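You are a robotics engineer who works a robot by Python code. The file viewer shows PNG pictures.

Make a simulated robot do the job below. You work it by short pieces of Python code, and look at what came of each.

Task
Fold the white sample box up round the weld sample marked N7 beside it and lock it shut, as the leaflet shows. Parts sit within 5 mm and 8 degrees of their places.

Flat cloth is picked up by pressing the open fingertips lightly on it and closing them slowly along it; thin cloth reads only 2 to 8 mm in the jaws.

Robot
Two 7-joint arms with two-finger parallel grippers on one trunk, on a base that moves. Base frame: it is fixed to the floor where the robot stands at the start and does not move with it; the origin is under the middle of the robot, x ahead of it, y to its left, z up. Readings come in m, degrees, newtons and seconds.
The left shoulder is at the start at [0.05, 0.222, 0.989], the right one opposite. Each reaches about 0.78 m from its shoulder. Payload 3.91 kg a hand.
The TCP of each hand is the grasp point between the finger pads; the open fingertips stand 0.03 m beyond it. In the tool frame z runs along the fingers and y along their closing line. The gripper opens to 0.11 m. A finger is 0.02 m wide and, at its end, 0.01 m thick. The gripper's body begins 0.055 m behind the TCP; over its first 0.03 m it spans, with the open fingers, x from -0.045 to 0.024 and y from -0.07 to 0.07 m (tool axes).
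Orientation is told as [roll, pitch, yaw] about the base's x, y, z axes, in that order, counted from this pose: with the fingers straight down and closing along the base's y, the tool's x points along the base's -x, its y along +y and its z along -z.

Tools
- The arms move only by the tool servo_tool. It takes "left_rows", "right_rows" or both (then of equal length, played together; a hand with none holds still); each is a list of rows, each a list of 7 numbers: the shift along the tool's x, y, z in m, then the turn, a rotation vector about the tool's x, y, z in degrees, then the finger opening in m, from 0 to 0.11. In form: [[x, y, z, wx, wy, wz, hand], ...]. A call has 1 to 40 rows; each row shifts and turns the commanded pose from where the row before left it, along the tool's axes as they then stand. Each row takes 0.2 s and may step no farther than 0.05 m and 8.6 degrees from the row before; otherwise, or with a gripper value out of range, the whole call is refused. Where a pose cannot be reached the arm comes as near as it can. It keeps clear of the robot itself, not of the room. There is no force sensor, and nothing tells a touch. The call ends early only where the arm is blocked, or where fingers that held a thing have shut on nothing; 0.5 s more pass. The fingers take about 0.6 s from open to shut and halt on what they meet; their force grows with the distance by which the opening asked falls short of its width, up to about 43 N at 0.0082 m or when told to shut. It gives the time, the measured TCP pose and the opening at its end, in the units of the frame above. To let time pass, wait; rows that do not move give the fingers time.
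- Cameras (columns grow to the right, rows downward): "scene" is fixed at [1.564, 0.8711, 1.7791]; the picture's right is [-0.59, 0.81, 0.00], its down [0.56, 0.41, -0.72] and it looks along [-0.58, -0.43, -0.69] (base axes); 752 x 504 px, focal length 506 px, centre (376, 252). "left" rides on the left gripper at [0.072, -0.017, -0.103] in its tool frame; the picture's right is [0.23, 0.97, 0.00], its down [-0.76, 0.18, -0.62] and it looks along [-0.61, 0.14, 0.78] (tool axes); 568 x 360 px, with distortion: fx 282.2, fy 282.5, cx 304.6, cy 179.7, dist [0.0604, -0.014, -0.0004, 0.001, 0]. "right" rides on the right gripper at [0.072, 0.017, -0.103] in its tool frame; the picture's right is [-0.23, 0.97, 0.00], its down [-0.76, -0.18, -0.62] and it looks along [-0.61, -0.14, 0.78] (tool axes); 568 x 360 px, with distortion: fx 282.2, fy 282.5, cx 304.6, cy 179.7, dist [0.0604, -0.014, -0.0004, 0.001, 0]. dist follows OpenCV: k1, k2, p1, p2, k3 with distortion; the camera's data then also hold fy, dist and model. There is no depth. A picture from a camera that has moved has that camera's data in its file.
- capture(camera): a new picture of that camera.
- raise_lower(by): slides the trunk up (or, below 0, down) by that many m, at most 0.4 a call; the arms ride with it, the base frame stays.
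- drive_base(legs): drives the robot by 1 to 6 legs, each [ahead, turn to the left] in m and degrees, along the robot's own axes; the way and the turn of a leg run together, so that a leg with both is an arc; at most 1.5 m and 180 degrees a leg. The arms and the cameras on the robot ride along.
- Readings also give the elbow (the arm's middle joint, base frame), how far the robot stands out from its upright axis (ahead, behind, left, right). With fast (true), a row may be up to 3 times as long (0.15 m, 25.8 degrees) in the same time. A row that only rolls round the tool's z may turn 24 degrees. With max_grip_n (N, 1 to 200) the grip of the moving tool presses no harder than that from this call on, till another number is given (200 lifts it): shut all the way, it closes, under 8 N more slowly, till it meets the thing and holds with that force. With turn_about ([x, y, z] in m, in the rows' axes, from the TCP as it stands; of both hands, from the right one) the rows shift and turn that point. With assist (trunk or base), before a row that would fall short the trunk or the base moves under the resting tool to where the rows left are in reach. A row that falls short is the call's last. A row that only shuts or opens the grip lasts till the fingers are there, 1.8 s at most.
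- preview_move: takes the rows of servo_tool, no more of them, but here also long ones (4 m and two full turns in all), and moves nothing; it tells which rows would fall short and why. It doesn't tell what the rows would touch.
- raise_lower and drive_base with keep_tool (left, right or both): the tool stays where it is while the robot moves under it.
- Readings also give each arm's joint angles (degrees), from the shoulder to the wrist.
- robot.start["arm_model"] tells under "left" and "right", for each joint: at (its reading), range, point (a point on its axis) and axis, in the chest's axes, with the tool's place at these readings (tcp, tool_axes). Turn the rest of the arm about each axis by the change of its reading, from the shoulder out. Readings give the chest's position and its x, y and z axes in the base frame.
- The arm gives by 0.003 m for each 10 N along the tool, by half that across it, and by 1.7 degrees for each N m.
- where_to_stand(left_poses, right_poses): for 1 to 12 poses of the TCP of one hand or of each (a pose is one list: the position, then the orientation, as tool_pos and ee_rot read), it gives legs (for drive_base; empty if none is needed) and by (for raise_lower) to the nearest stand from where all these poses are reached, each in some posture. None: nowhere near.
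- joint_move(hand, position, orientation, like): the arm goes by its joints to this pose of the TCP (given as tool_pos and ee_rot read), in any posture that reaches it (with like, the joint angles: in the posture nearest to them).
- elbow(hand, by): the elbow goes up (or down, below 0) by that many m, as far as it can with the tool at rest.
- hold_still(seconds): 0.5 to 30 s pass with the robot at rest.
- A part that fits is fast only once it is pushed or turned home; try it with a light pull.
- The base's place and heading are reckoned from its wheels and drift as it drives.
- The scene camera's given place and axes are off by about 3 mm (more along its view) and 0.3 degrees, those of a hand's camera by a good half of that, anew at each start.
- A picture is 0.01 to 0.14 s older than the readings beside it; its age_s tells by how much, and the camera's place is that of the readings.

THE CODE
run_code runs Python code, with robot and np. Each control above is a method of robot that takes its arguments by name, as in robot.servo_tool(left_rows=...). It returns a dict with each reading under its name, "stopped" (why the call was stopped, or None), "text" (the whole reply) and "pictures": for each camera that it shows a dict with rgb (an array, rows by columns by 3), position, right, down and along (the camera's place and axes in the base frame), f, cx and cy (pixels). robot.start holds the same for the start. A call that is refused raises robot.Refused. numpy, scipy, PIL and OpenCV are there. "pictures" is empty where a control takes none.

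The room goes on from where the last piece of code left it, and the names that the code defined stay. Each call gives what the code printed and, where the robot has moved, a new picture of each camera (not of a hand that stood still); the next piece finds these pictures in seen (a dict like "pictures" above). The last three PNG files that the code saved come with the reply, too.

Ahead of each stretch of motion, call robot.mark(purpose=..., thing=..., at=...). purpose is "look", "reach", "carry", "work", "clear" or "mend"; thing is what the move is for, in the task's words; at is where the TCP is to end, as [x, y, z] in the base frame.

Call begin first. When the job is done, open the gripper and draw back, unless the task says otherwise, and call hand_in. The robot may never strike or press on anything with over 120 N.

Request:
begin()

```text
The code runs in /workdir/runs/start0.
time_s: 0.0
left_tool_pos: [0.3614, 0.1792, 1.166]
left_ee_rot: [0.0, 0.0, 0.0]
left_gripper_width: 0.1099
left_joint angles: [152.1, 30.9, -110.4, 77.0, 138.8, -115.2, 47.6]
left_elbow: [0.1796, 0.3575, 1.2188]
right_tool_pos: [0.273, -0.0531, 1.1317]
right_ee_rot: [0.0, 0.0, -0.2]
right_gripper_width: 0.11
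right_joint angles: [132.1, 20.3, -71.9, 92.3, -44.4, 115.2, -90.5]
right_elbow: [0.2576, -0.3073, 1.1837]
trunk travel left (down, up): [-0.231, 0.251]
robot x, y, heading: [-0.0001, 0.0018, 0.0]
stands out: [0.409, 0.293, 0.431, 0.373]
chest position: [-0.0003, 0.0002, 0.9887]
chest axes: [[1.0, 0.0, 0.0], [0.0, 1.0, 0.0], [0.0, 0.0, 1.0]]
at 0 s; pictures: scene, right, left
```

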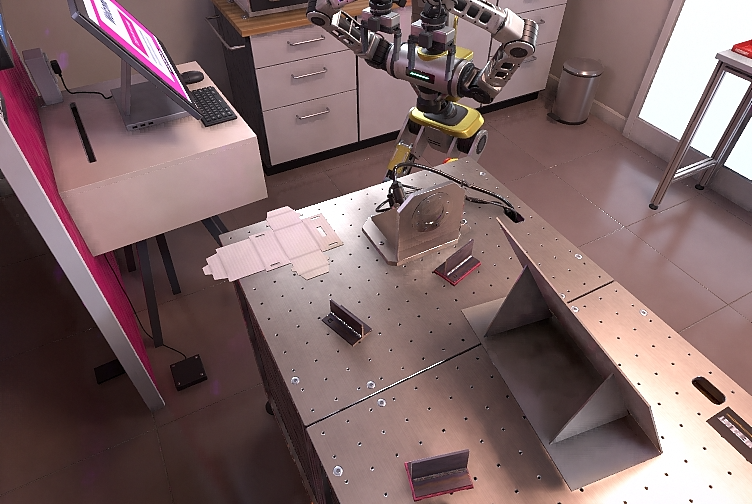

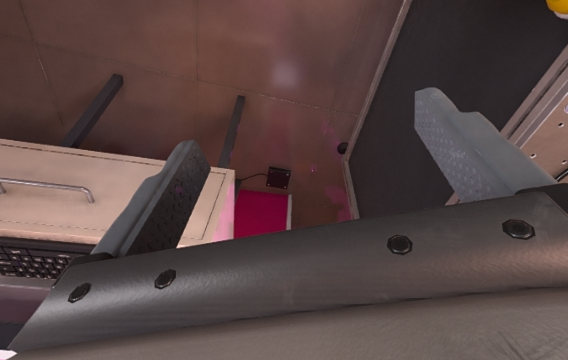

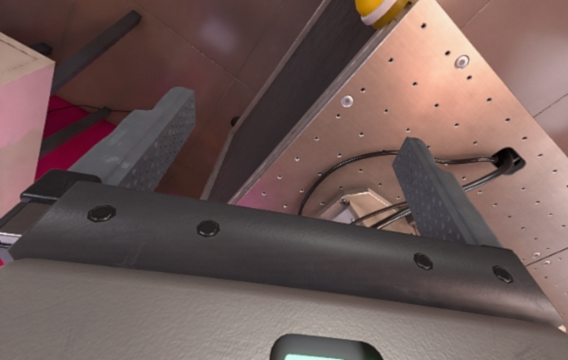

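```python
from PIL import Image
import cv2, json
print(robot.start.keys())
print(robot.start['text'])
print(json.dumps(robot.start['arm_model'],default=lambda x: np.array(x).tolist()))
P=robot.start['pictures']
for k,v in P.items():
    print(k,{a:b for a,b in v.items() if a!='rgb'})
def crop(pic,box,s,name):
    im=Image.fromarray(pic['rgb']).crop(box)
    im=im.resize((im.width*s,im.height*s),Image.LANCZOS); im.save(name)
crop(P['scene'],(180,170,400,320),6,'a.png')
crop(P['scene'],(0,0,260,180),5,'b.png')
crop(P['scene'],(0,0,752,504),2,'c.png')
```

```text
dict_keys(['stopped', 'text', 'time_s', 'left_tool_pos', 'left_ee_rot', 'left_gripper_width', 'left_joint angles', 'left_elbow', 'right_tool_pos', 'right_ee_rot', 'right_gripper_width', 'right_joint angles', 'right_elbow', 'trunk travel left (down, up)', 'robot x, y, heading', 'stands out', 'chest position', 'chest axes', 'pictures', 'arm_model'])
time_s: 0.0
left_tool_pos: [0.3614, 0.1792, 1.166]
left_ee_rot: [0.0, 0.0, 0.0]
left_gripper_width: 0.1099
left_joint angles: [152.1, 30.9, -110.4, 77.0, 138.8, -115.2, 47.6]
left_elbow: [0.1796, 0.3575, 1.2188]
right_tool_pos: [0.273, -0.0531, 1.1317]
right_ee_rot: [0.0, 0.0, -0.2]
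right_gripper_width: 0.11
right_joint angles: [132.1, 20.3, -71.9, 92.3, -44.4, 115.2, -90.5]
right_elbow: [0.2576, -0.3073, 1.1837]
trunk travel left (down, up): [-0.231, 0.251]
robot x, y, heading: [-0.0001, 0.0018, 0.0]
stands out: [0.409, 0.293, 0.431, 0.373]
chest position: [-0.0003, 0.0002, 0.9887]
chest axes: [[1.0, 0.0, 0.0], [0.0, 1.0, 0.0], [0.0, 0.0, 1.0]]
{"left": {"at": [152.11, 30.89, -110.41, 76.95, 138.84, -115.17, 47.6], "range": [[-66.0, 170.0], [-23.0, 147.0], [-147.0, 147.0], [2.0, 144.0], [-164.0, 164.0], [-115.0, 115.0], [-172.0, 172.0]], "point": [[0.05, 0.1578, 0.0], [0.05, 0.2222, 0.0], [0.0858, 0.2681, 0.0677], [0.1801, 0.3589, 0.231], [0.2418, 0.311, 0.2839], [0.3613, 0.1803, 0.3674], [0.3613, 0.1801, 0.3124]], "axis": [[0.0, -1.0, 0.0], [-0.8838, 0.0, 0.4678], [-0.4015, -0.5133, -0.7585], [0.7446, 0.2993, -0.5967], [-0.6101, 0.6677, -0.4265], [-0.7388, -0.6739, 0.0019], [0.0005, 0.0023, 1.0]], "slides": [false, false, false, false, false, false, false], "tcp": [0.3612, 0.1798, 0.1774], "tool_axes": [[-1.0, 0.0006, 0.0005], [0.0006, 1.0, -0.0023], [-0.0005, -0.0023, -1.0]]}, "right": {"at": [132.09, 20.27, -71.88, 92.33, -44.38, 115.16, -90.52], "range": [[-66.0, 170.0], [-23.0, 147.0], [-147.0, 147.0], [2.0, 144.0], [-164.0, 164.0], [-115.0, 115.0], [-172.0, 172.0]], "point": [[0.05, -0.1578, 0.0], [0.05, -0.2222, 0.0], [0.1122, -0.2532, 0.0561], [0.2579, -0.3075, 0.1962], [0.2725, -0.2303, 0.2483], [0.274, -0.0531, 0.3316], [0.274, -0.053, 0.2766]], "axis": [[0.0, -1.0, 0.0], [0.6703, 0.0, -0.7421], [0.6962, -0.3464, 0.6288], [-0.717, -0.2917, 0.6331], [0.0075, 0.9049, 0.4255], [-1.0, 0.0082, 0.0003], [-0.0003, 0.0004, -1.0]], "slides": [false, false, false, false, false, false, false], "tcp": [0.2739, -0.053, 0.1416], "tool_axes": [[-1.0, -0.0008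, 0.0003], [-0.0008, 1.0, 0.0004], [-0.0003, 0.0004, -1.0]]}}
scene {'position': array([1.564 , 0.8711, 1.7791]), 'right': array([-0.5925,  0.8056,  0.    ]), 'down': array([ 0.5588,  0.4111, -0.7202]), 'along': array([-0.5802, -0.4268, -0.6937]), 'f': 506.5, 'cx': 376.0, 'cy': 252.0, 'age_s': 0.024}
right {'position': array([ 0.2017, -0.0371,  1.2337]), 'right': array([ 2.258e-01,  9.741e-01, -8.000e-04]), 'down': array([ 0.7622, -0.1762,  0.6229]), 'along': array([ 0.6067, -0.1412, -0.7823]), 'f': 282.2, 'cx': 304.6, 'cy': 179.7, 'fy': 282.5, 'dist': array([ 0.0604, -0.014 , -0.0004,  0.001 ,  0.    ]), 'model': 'radial', 'age_s': 0.028}
left {'position': array([0.288 , 0.1627, 1.2708]), 'right': array([-0.2276,  0.9738, -0.0016]), 'down': array([0.7608, 0.179 , 0.6238]), 'along': array([ 0.6077,  0.1407, -0.7816]), 'f': 282.2, 'cx': 304.6, 'cy': 179.7, 'fy': 282.5, 'dist': array([ 0.0604, -0.014 , -0.0004,  0.001 ,  0.    ]), 'model': 'radial', 'age_s': 0.049}
at 0 s; pictures: a.png, b.png, c.png
```

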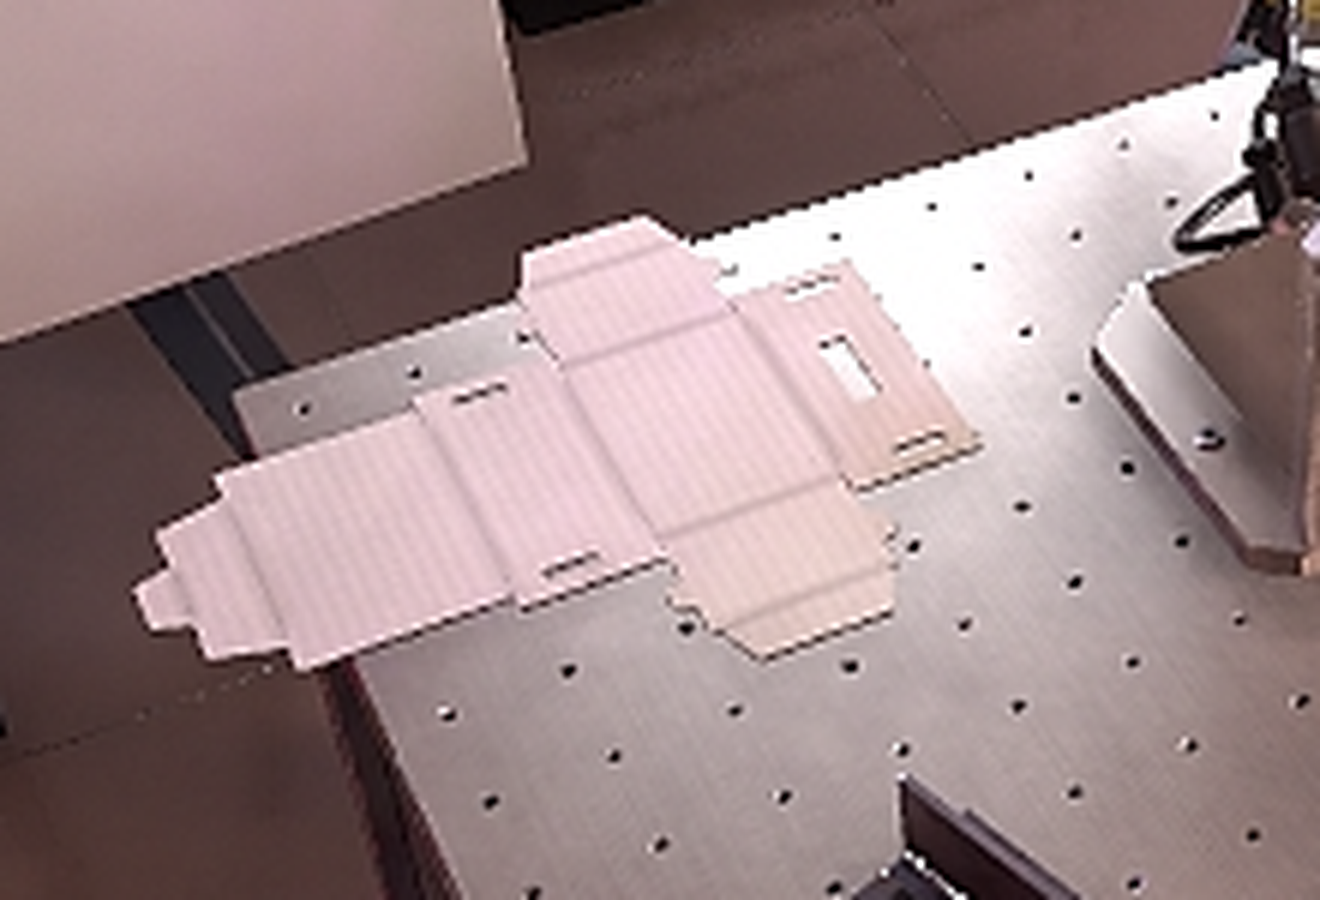

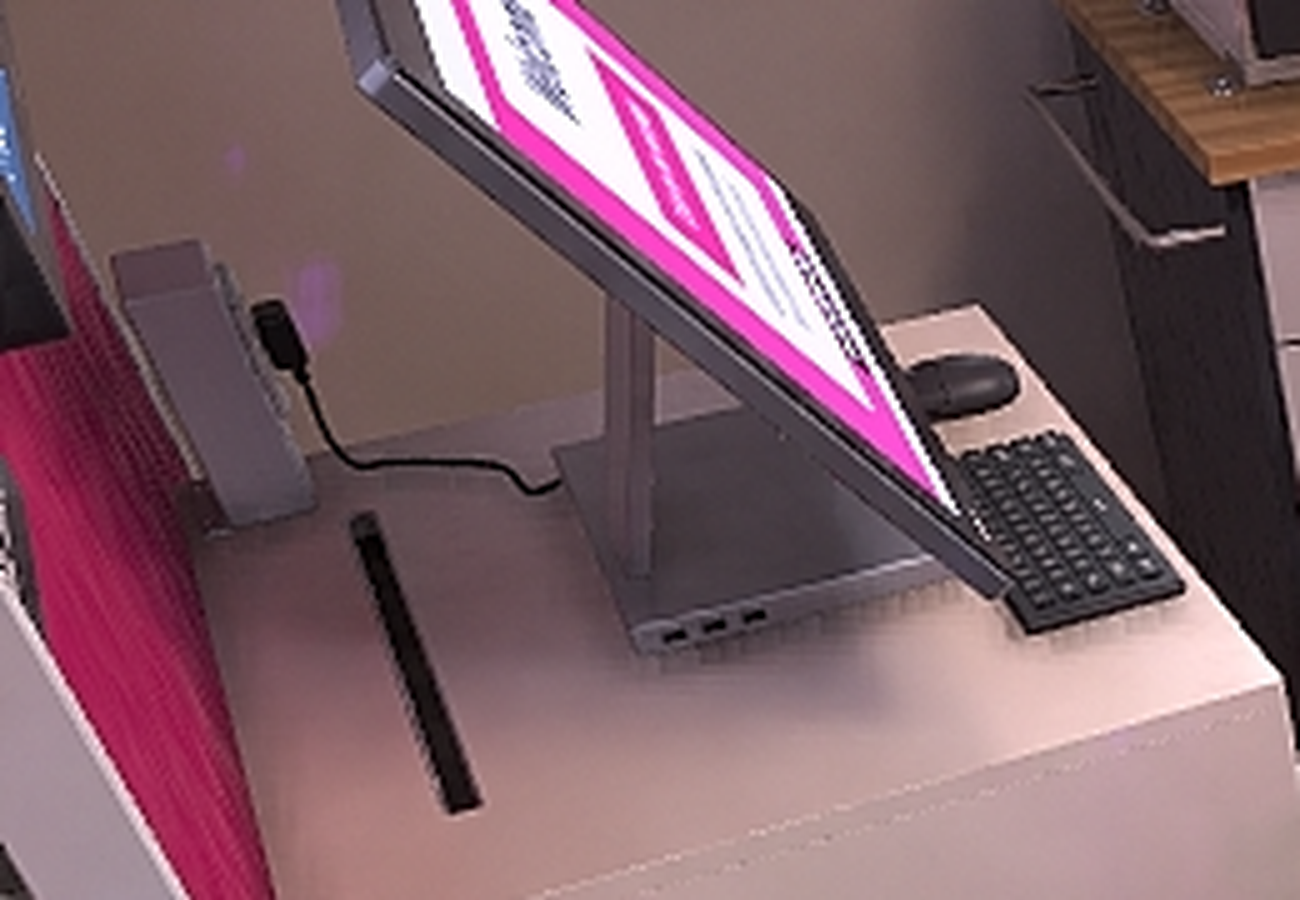

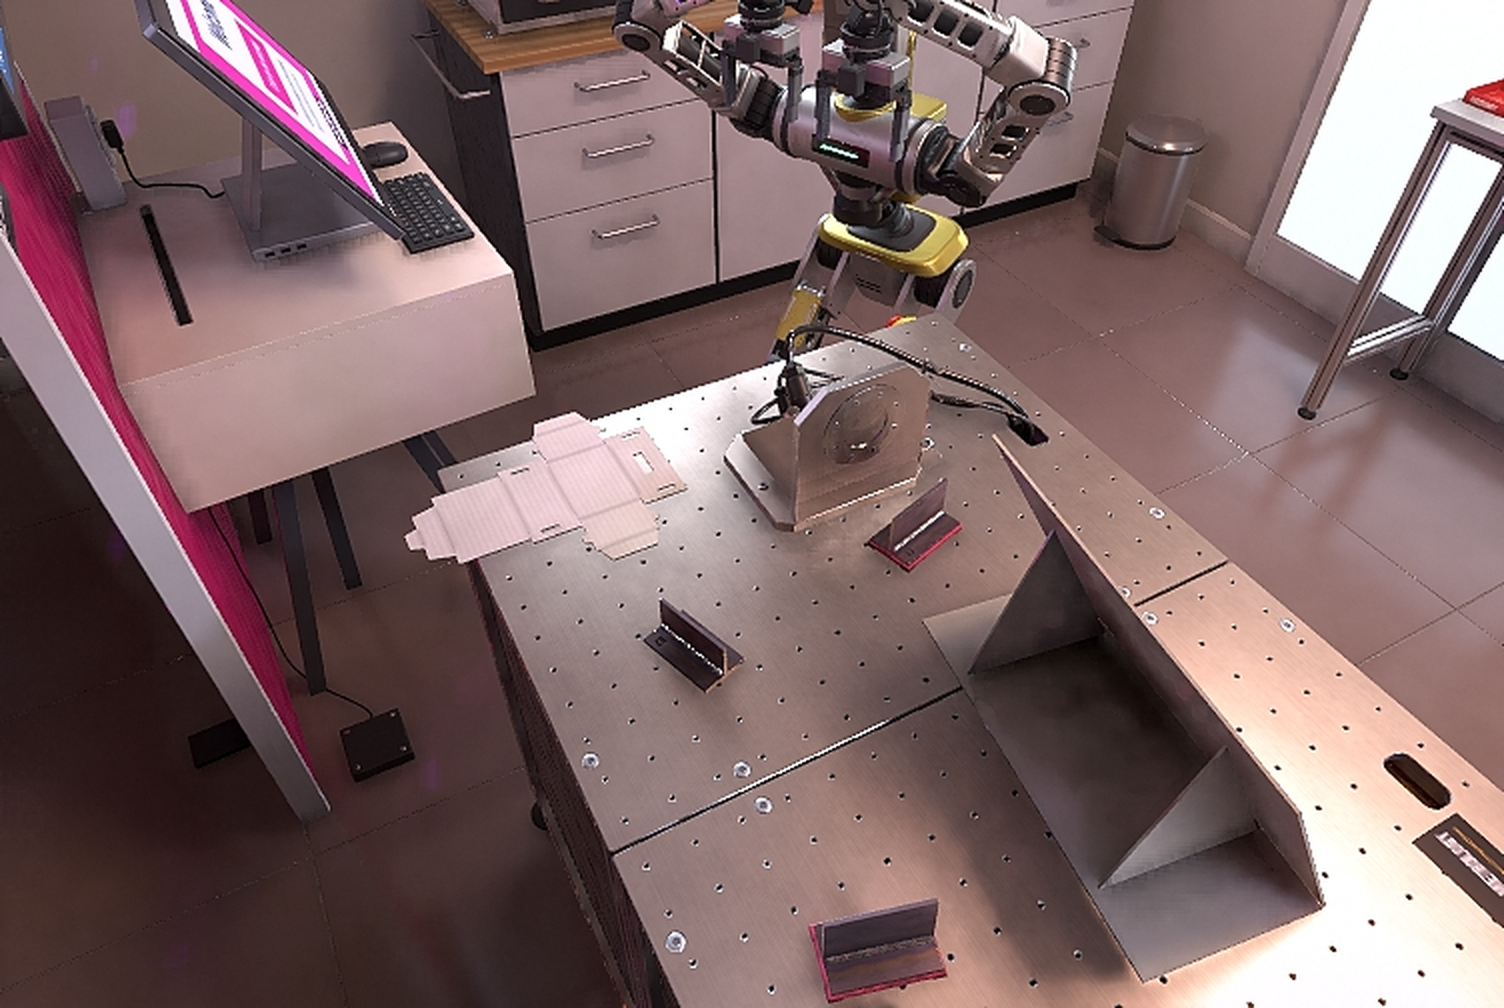

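```python
crop(P['scene'],(300,280,400,360),12,'a.png')
crop(P['scene'],(350,150,540,300),7,'b.png')
crop(P['scene'],(560,330,752,504),6,'c.png')
```

```text
at 0 s; pictures: a.png, b.png, c.png
```

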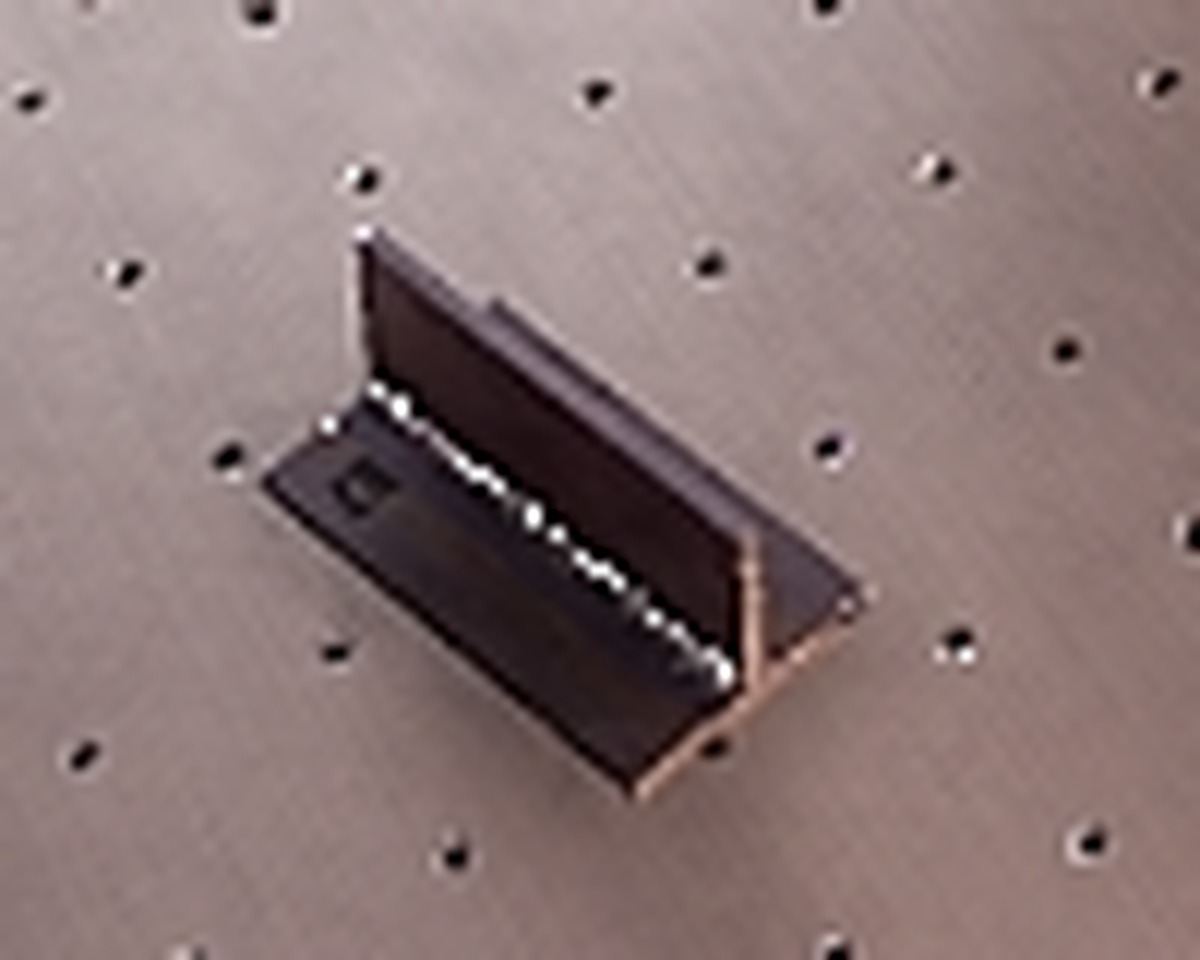

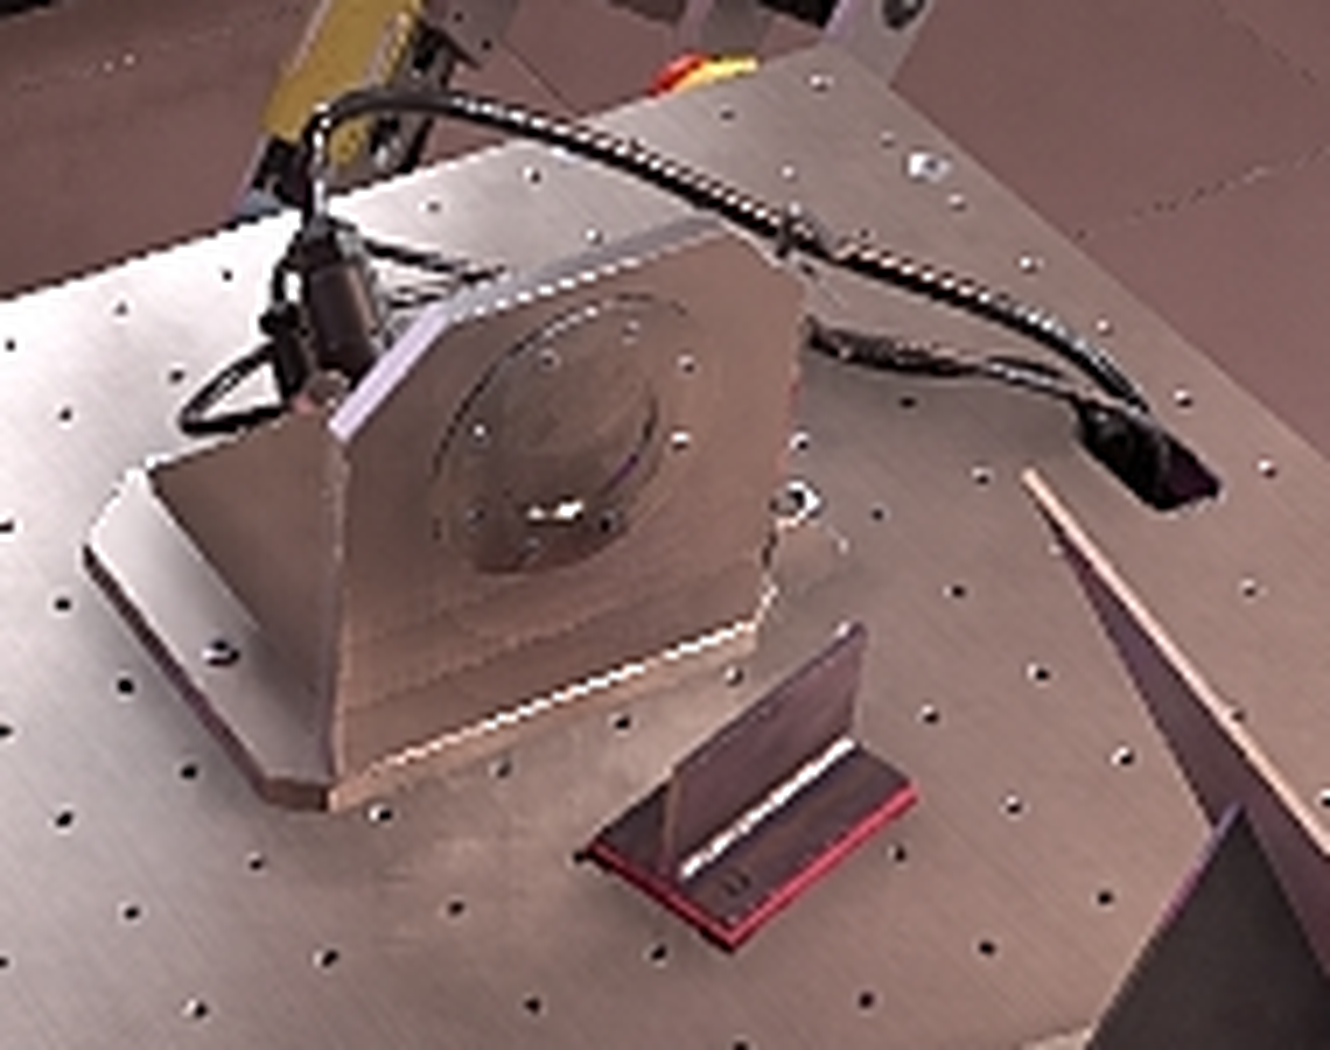

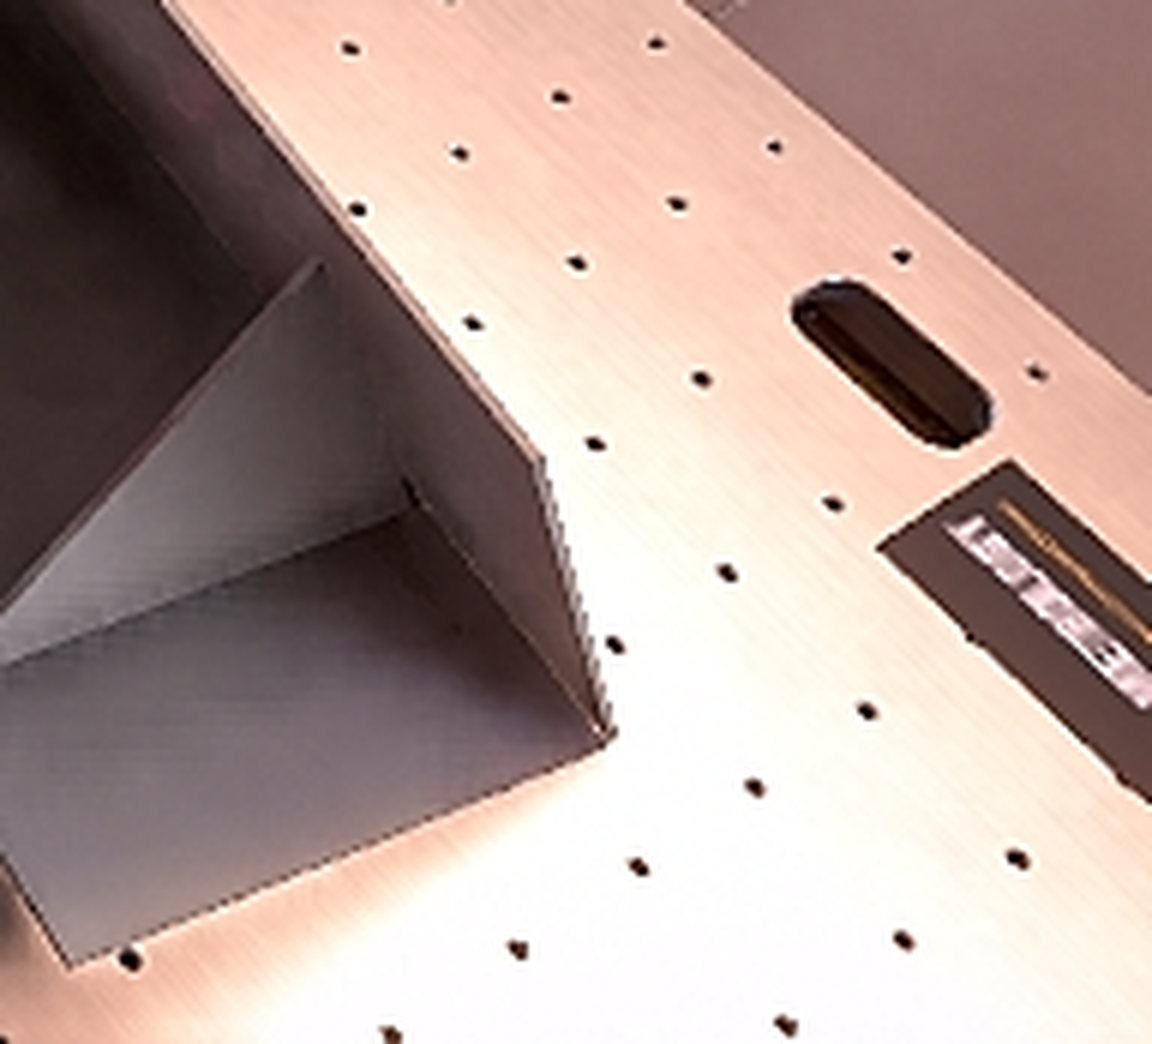

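View /workdir/runs/start0

```text
12M	/workdir/runs/start0
524K	/workdir/runs/start0/a.png
956K	/workdir/runs/start0/b.png
668K	/workdir/runs/start0/c.png
4.0K	/workdir/runs/start0/now.json
2.2M	/workdir/runs/start0/pics
4.0K	/workdir/runs/start0/pics/000_left.json
252K	/workdir/runs/start0/pics/000_left.png
4.0K	/workdir/runs/start0/pics/000_right.json
240K	/workdir/runs/start0/pics/000_right.png
4.0K	/workdir/runs/start0/pics/000_scene.json
576K	/workdir/runs/start0/pics/000_scene.png
4.0K	/workdir/runs/start0/pics/001_left.json
252K	/workdir/runs/start0/pics/001_left.png
4.0K	/workdir/runs/start0/pics/001_right.json
236K	/workdir/runs/start0/pics/001_right.png
4.0K	/workdir/runs/start0/pics/001_scene.json
576K	/workdir/runs/start0/pics/001_scene.png
0	/workdir/runs/start0/printed.txt
```

```python
crop(P['left'],(0,0,568,360),3,'a.png')
crop(P['right'],(0,0,568,360),3,'b.png')
crop(P['scene'],(0,100,300,504),3,'c.png')
```

```text
at 0 s; pictures: a.png, b.png, c.png
```

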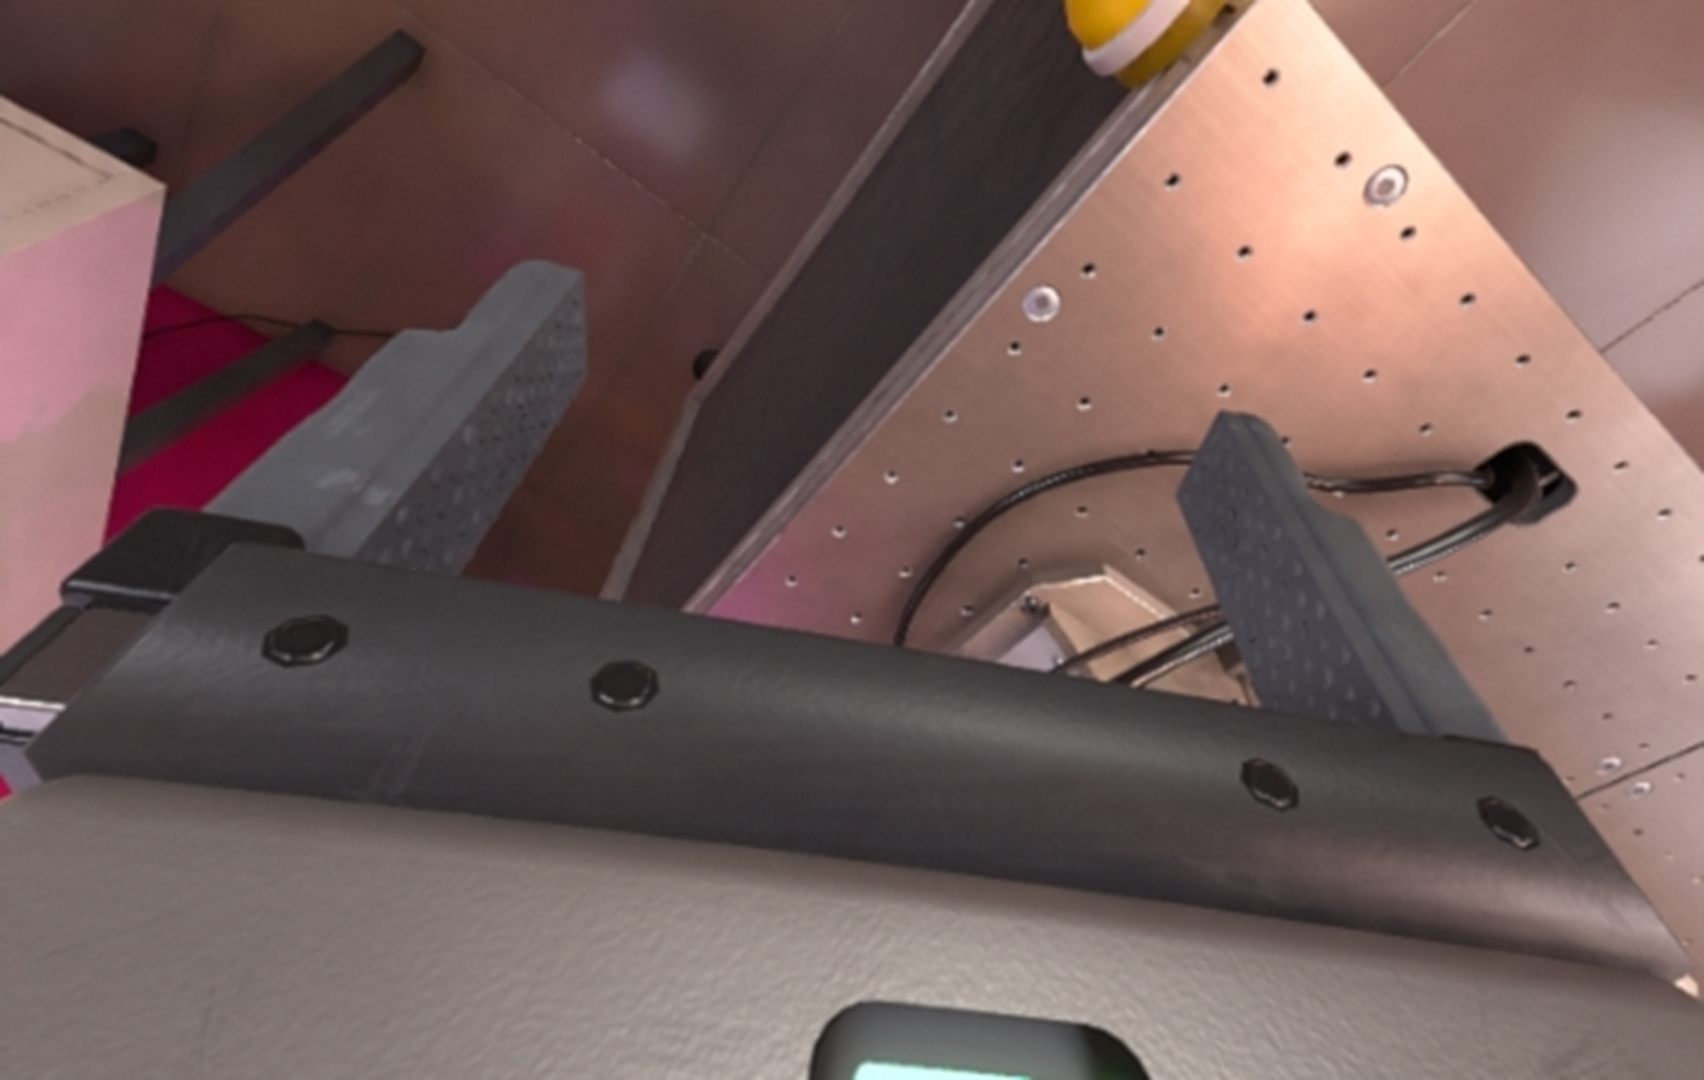

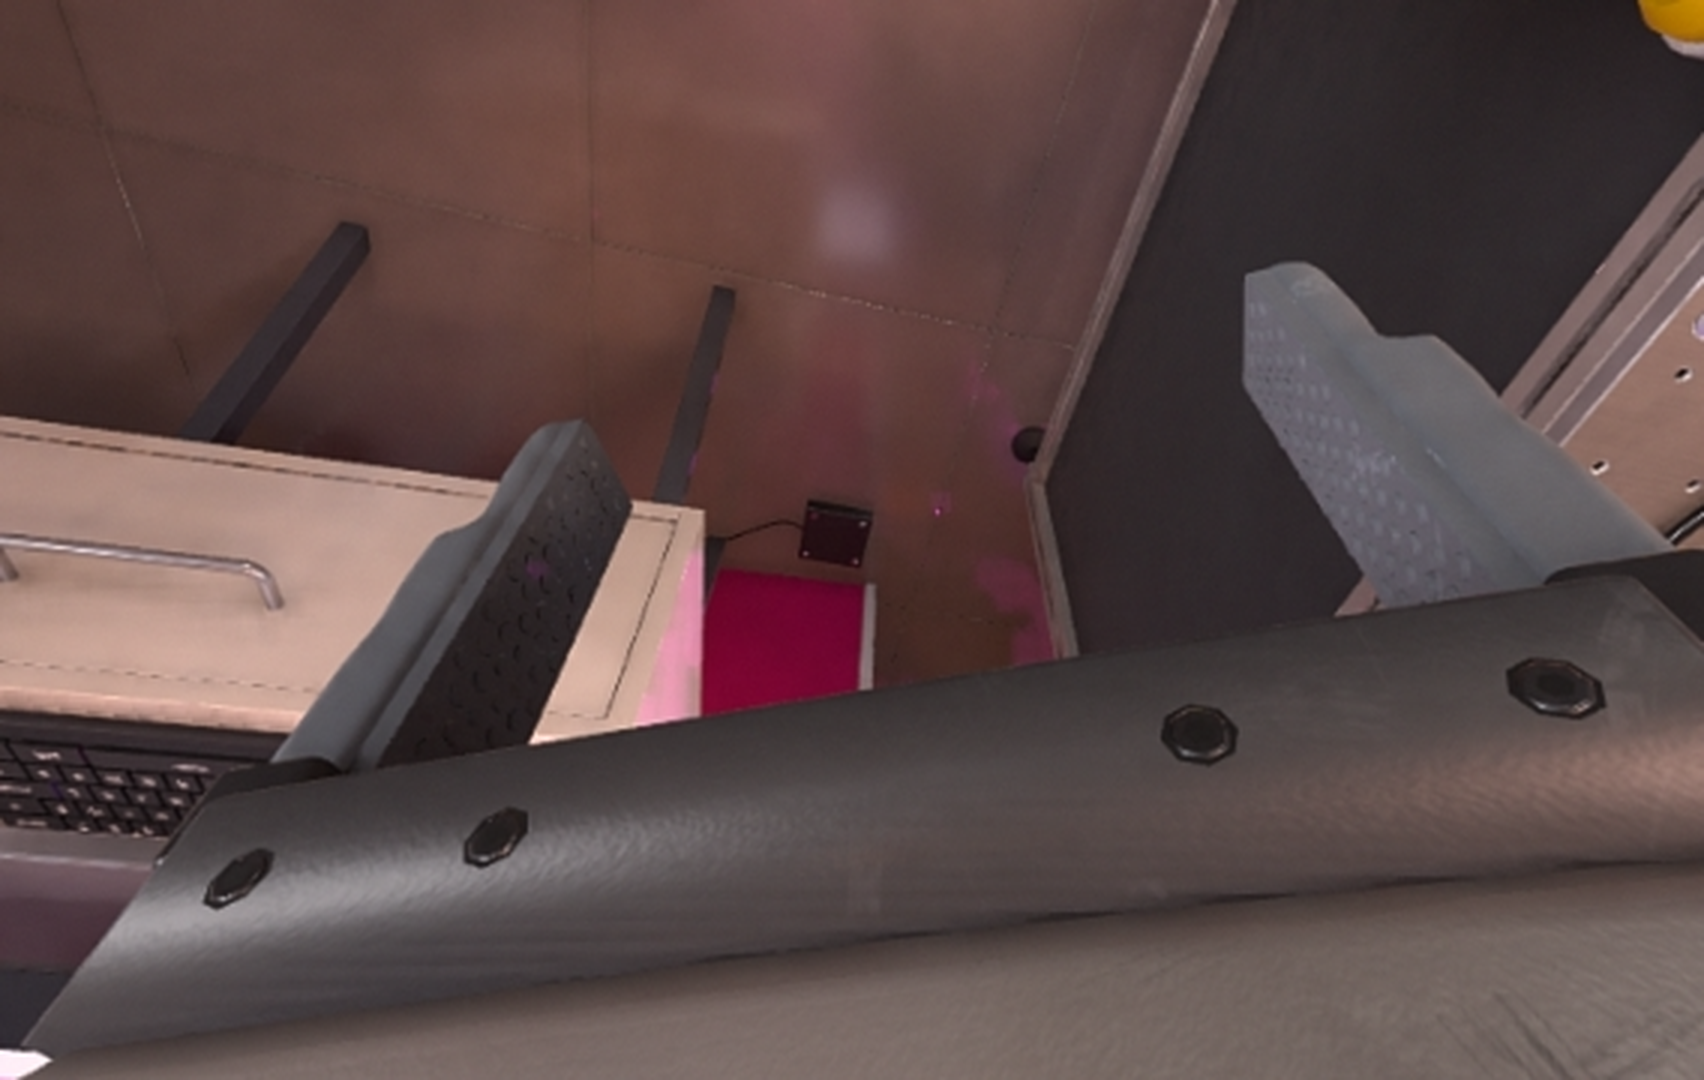

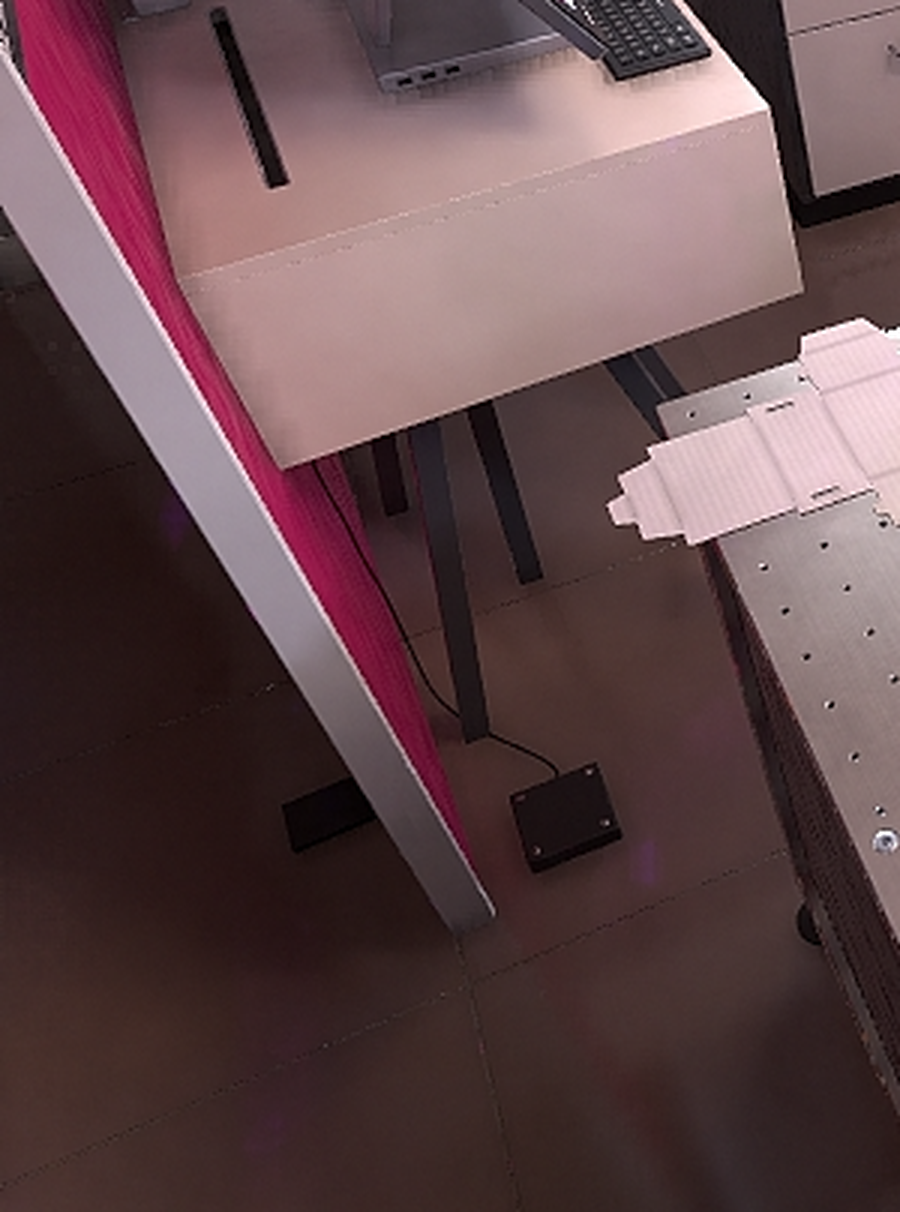

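```python
from scipy.spatial.transform import Rotation as Rot
def camR(p): return np.array([p['right'],p['down'],p['along']],float)
def K(p): return np.array([[p['f'],0,p['cx']],[0,p.get('fy',p['f']),p['cy']],[0,0,1.]])
def D(p): return np.array(p.get('dist',np.zeros(5)),float)
def ray(p,uv):
    x=cv2.undistortPoints(np.array([[uv]],float),K(p),D(p))[0,0]
    d=camR(p).T@np.array([x[0],x[1],1]); return np.array(p['position'],float),d/np.linalg.norm(d)
def proj(p,X):
    X=np.atleast_2d(X).astype(float); c=(X-p['position'])@camR(p).T
    x=c[:,:2]/c[:,2:3]; k1,k2,p1,p2,k3=D(p); r2=(x**2).sum(1)
    r2c=np.minimum(r2,3)
    rad=1+k1*r2c+k2*r2c**2
    xd=x[:,0]*rad+2*p1*x[:,0]*x[:,1]+p2*(r2+2*x[:,0]**2)
    yd=x[:,1]*rad+p1*(r2+2*x[:,1]**2)+2*p2*x[:,0]*x[:,1]
    k=K(p); uv=np.c_[k[0,0]*xd+k[0,2],k[1,1]*yd+k[1,2]]
    uv[c[:,2]<=0.005]=-9999
    return uv
def onz(p,uv,z):
    o,d=ray(p,uv); return o+d*(z-o[2])/d[2]
def tri(*obs):
    A=np.zeros((3,3));b=np.zeros(3)
    for p,uv in obs:
        o,d=ray(p,uv);M=np.eye(3)-np.outer(d,d);A+=M;b+=M@o
    X=np.linalg.solve(A,b)
    return X,[np.round(proj(p,X)[0]-uv,1) for p,uv in obs]
np.set_printoptions(precision=4,suppress=True,linewidth=160)
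S0=P['scene']
print(tri((S0,(350+928/7,150+163/7)),(P['left'],(1386/3,186/3))))
print(tri((S0,(350+820/7,150+81/7)),(P['left'],(1271/3,77/3))))
print(tri((S0,(350+728/7,150+114/7)),(P['left'],(1172/3,180/3))))
def ortho(p,z,x0,x1,y0,y1,res,name=None,grid=0.1):
    # up=+x, left=+y
    xs=np.arange(x1,x0,-res); ys=np.arange(y1,y0,-res)
    X,Y=np.meshgrid(xs,ys,indexing='ij')
    uv=proj(p,np.c_[X.ravel(),Y.ravel(),np.full(X.size,z)])-0.5
    im=cv2.remap(p['rgb'],uv[:,0].reshape(X.shape).astype('f4'),uv[:,1].reshape(X.shape).astype('f4'),cv2.INTER_CUBIC)
    if grid:
        for gx in np.arange(np.ceil(x0/grid)*grid,x1,grid):
            r=int(round((x1-gx)/res)); im[r:r+1,::4]=(0,255,0); cv2.putText(im,f'{gx:.2f}',(2,r-2),0,0.45,(0,255,0),1)
        for gy in np.arange(np.ceil(y0/grid)*grid,y1,grid):
            c=int(round((y1-gy)/res)); im[::4,c:c+1]=(0,255,0); cv2.putText(im,f'{gy:.2f}',(c+2,12),0,0.45,(0,255,0),1)
    if name: Image.fromarray(im).save(name)
    return im
```

```text
(array([0.353 , 0.381 , 0.8901]), [array([ 0.4, -0.1]), array([-1.1,  0.3])])
(array([0.3262, 0.3136, 0.8907]), [array([ 0.4, -0.1]), array([-1.3,  0.4])])
(array([0.3702, 0.2926, 0.8888]), [array([ 0.5, -0.1]), array([-1.3,  0.4])])
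at 0 s; pictures: none, as the robot has not moved
```

```python
ortho(S0,0.89,-0.3,1.6,-0.8,1.1,0.0016,'a.png',0.2);
ortho(S0,0.892,0.55,1.1,-0.35,0.3,0.0005,'b.png',0.05);
```

```text
at 0 s; pictures: a.png, b.png
```

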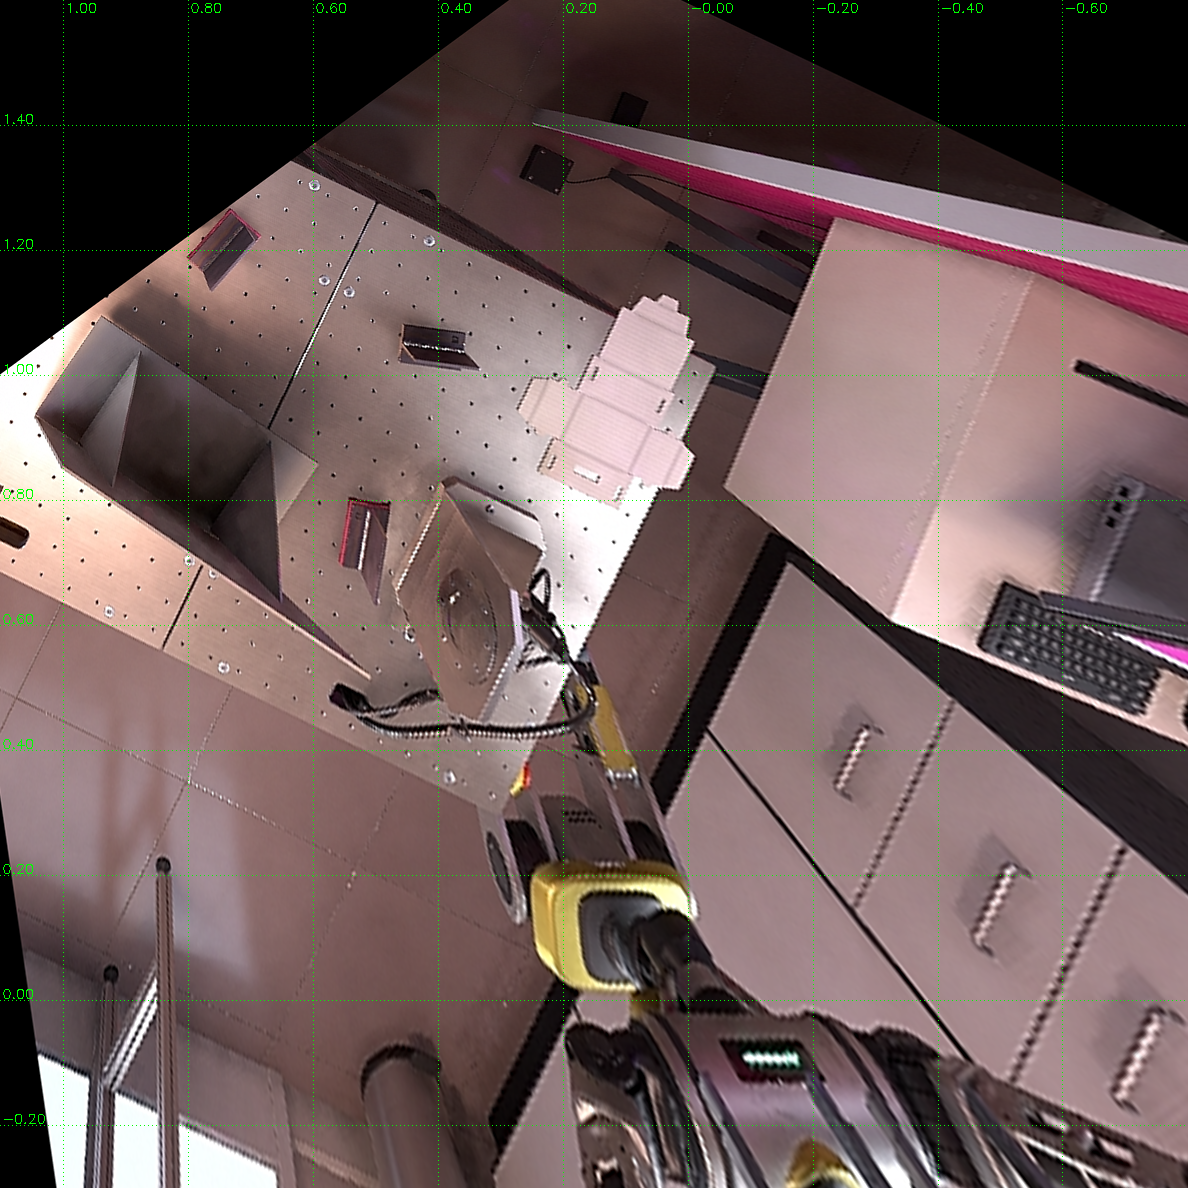

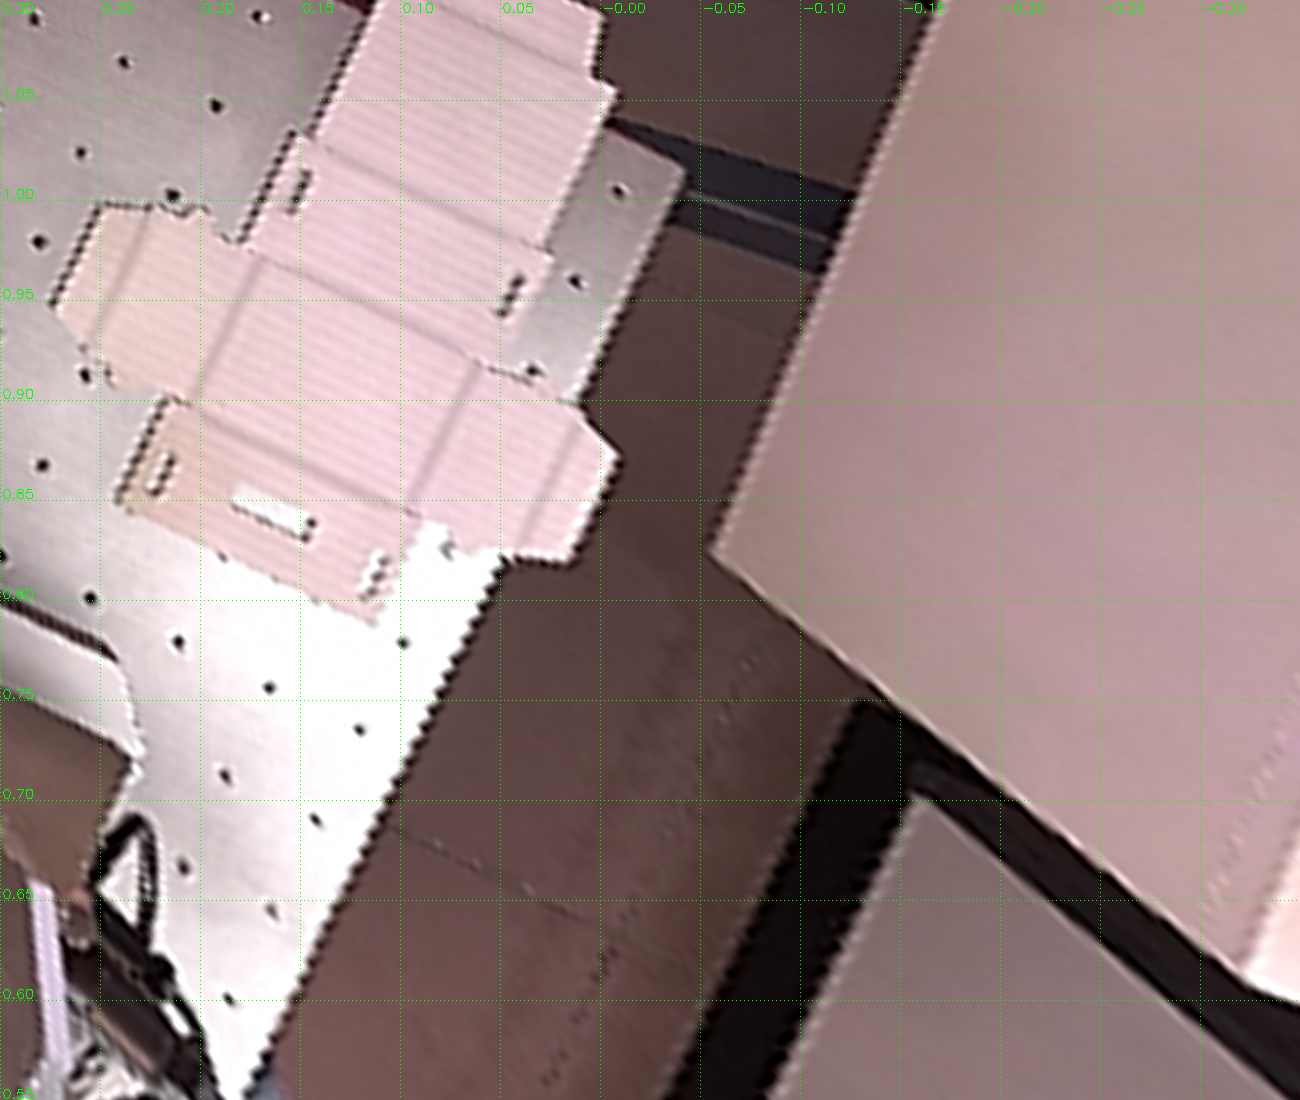

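```python
print('desk bottom corner',tri((S0,(267.5,197)),(P['right'],(704/3,510/3)),(P['left'],(164/3,185/3))))
X,_=tri((S0,(267.5,197)),(P['right'],(704/3,510/3)),(P['left'],(164/3,185/3)))
for z in np.arange(0.7,1.1,0.02): print(round(z,2),proj(S0,[X[0],X[1],z]))
print('desk back bottom',onz(S0,(94,256),X[2]))
print('partition foot',onz(S0,(164,405),0),onz(S0,(151,410),0))
print('pedal',onz(S0,(188,375),0.02))
print('leg',onz(S0,(158,346),0),onz(S0,(177,293),0),onz(P['right'],(350/3,228/3),0),onz(P['right'],(722/3,290/3),0),onz(P['left'],(408/3,40/3),0))
print('cupboard',onz(S0,(267,175),0),onz(S0,(537,97),0))
print('bin',onz(S0,(568,120),0))
print('table foot',onz(S0,(270,410),0))
print('estop',tri((S0,(350+720/7,150+70/7)),(P['left'],(1130/3,20/3))))
crop(P['scene'],(0,0,80,180),7,'a.png')
crop(P['scene'],(290,0,560,190),5,'b.png')
crop(P['scene'],(390,430,490,504),10,'c.png')
```

```text
desk bottom corner (array([ 0.6025, -0.3243,  0.6236]), [array([1.9, 1.7]), array([-0.3,  0.8]), array([-4.7,  0.1])])
0.7 [[266.3355 181.8616]]
0.72 [[265.4915 177.2749]]
0.74 [[264.6344 172.6171]]
0.76 [[263.764  167.8865]]
0.78 [[262.8798 163.0813]]
0.8 [[261.9816 158.1998]]
0.82 [[261.069  153.2402]]
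0.84 [[260.1417 148.2006]]
0.86 [[259.1993 143.0789]]
0.88 [[258.2414 137.8733]]
0.9 [[257.2677 132.5816]]
0.92 [[256.2778 127.2016]]
0.94 [[255.2712 121.7312]]
0.96 [[254.2475 116.168 ]]
0.98 [[253.2064 110.5096]]
1.0 [[252.1472 104.7537]]
1.02 [[251.0697  98.8976]]
1.04 [[249.9732  92.9387]]
1.06 [[248.8573  86.8743]]
1.08 [[247.7215  80.7015]]
1.1 [[246.5652  74.4174]]
desk back bottom [ 1.1577 -0.5697  0.6236]
partition foot [ 1.245 -0.378  0.   ] [ 1.2876 -0.4006  0.    ]
pedal [ 1.1092 -0.3967  0.02  ]
leg [ 1.0877 -0.6282  0.    ] [ 0.8491 -0.8087  0.    ] [ 0.433  -0.9094  0.    ] [ 0.6288 -0.4326 -0.    ] [ 0.6302 -0.4246  0.    ]
cupboard [-0.0733 -1.1469 -0.    ] [-1.9676 -0.2435  0.    ]
bin [-1.7777  0.0675  0.    ]
table foot [ 1.0179 -0.0339  0.    ]
estop (array([0.3207, 0.259 , 0.8716]), [array([-0.3,  0. ]), array([ 0.8, -0.3])])
at 0 s; pictures: a.png, b.png, c.png
```

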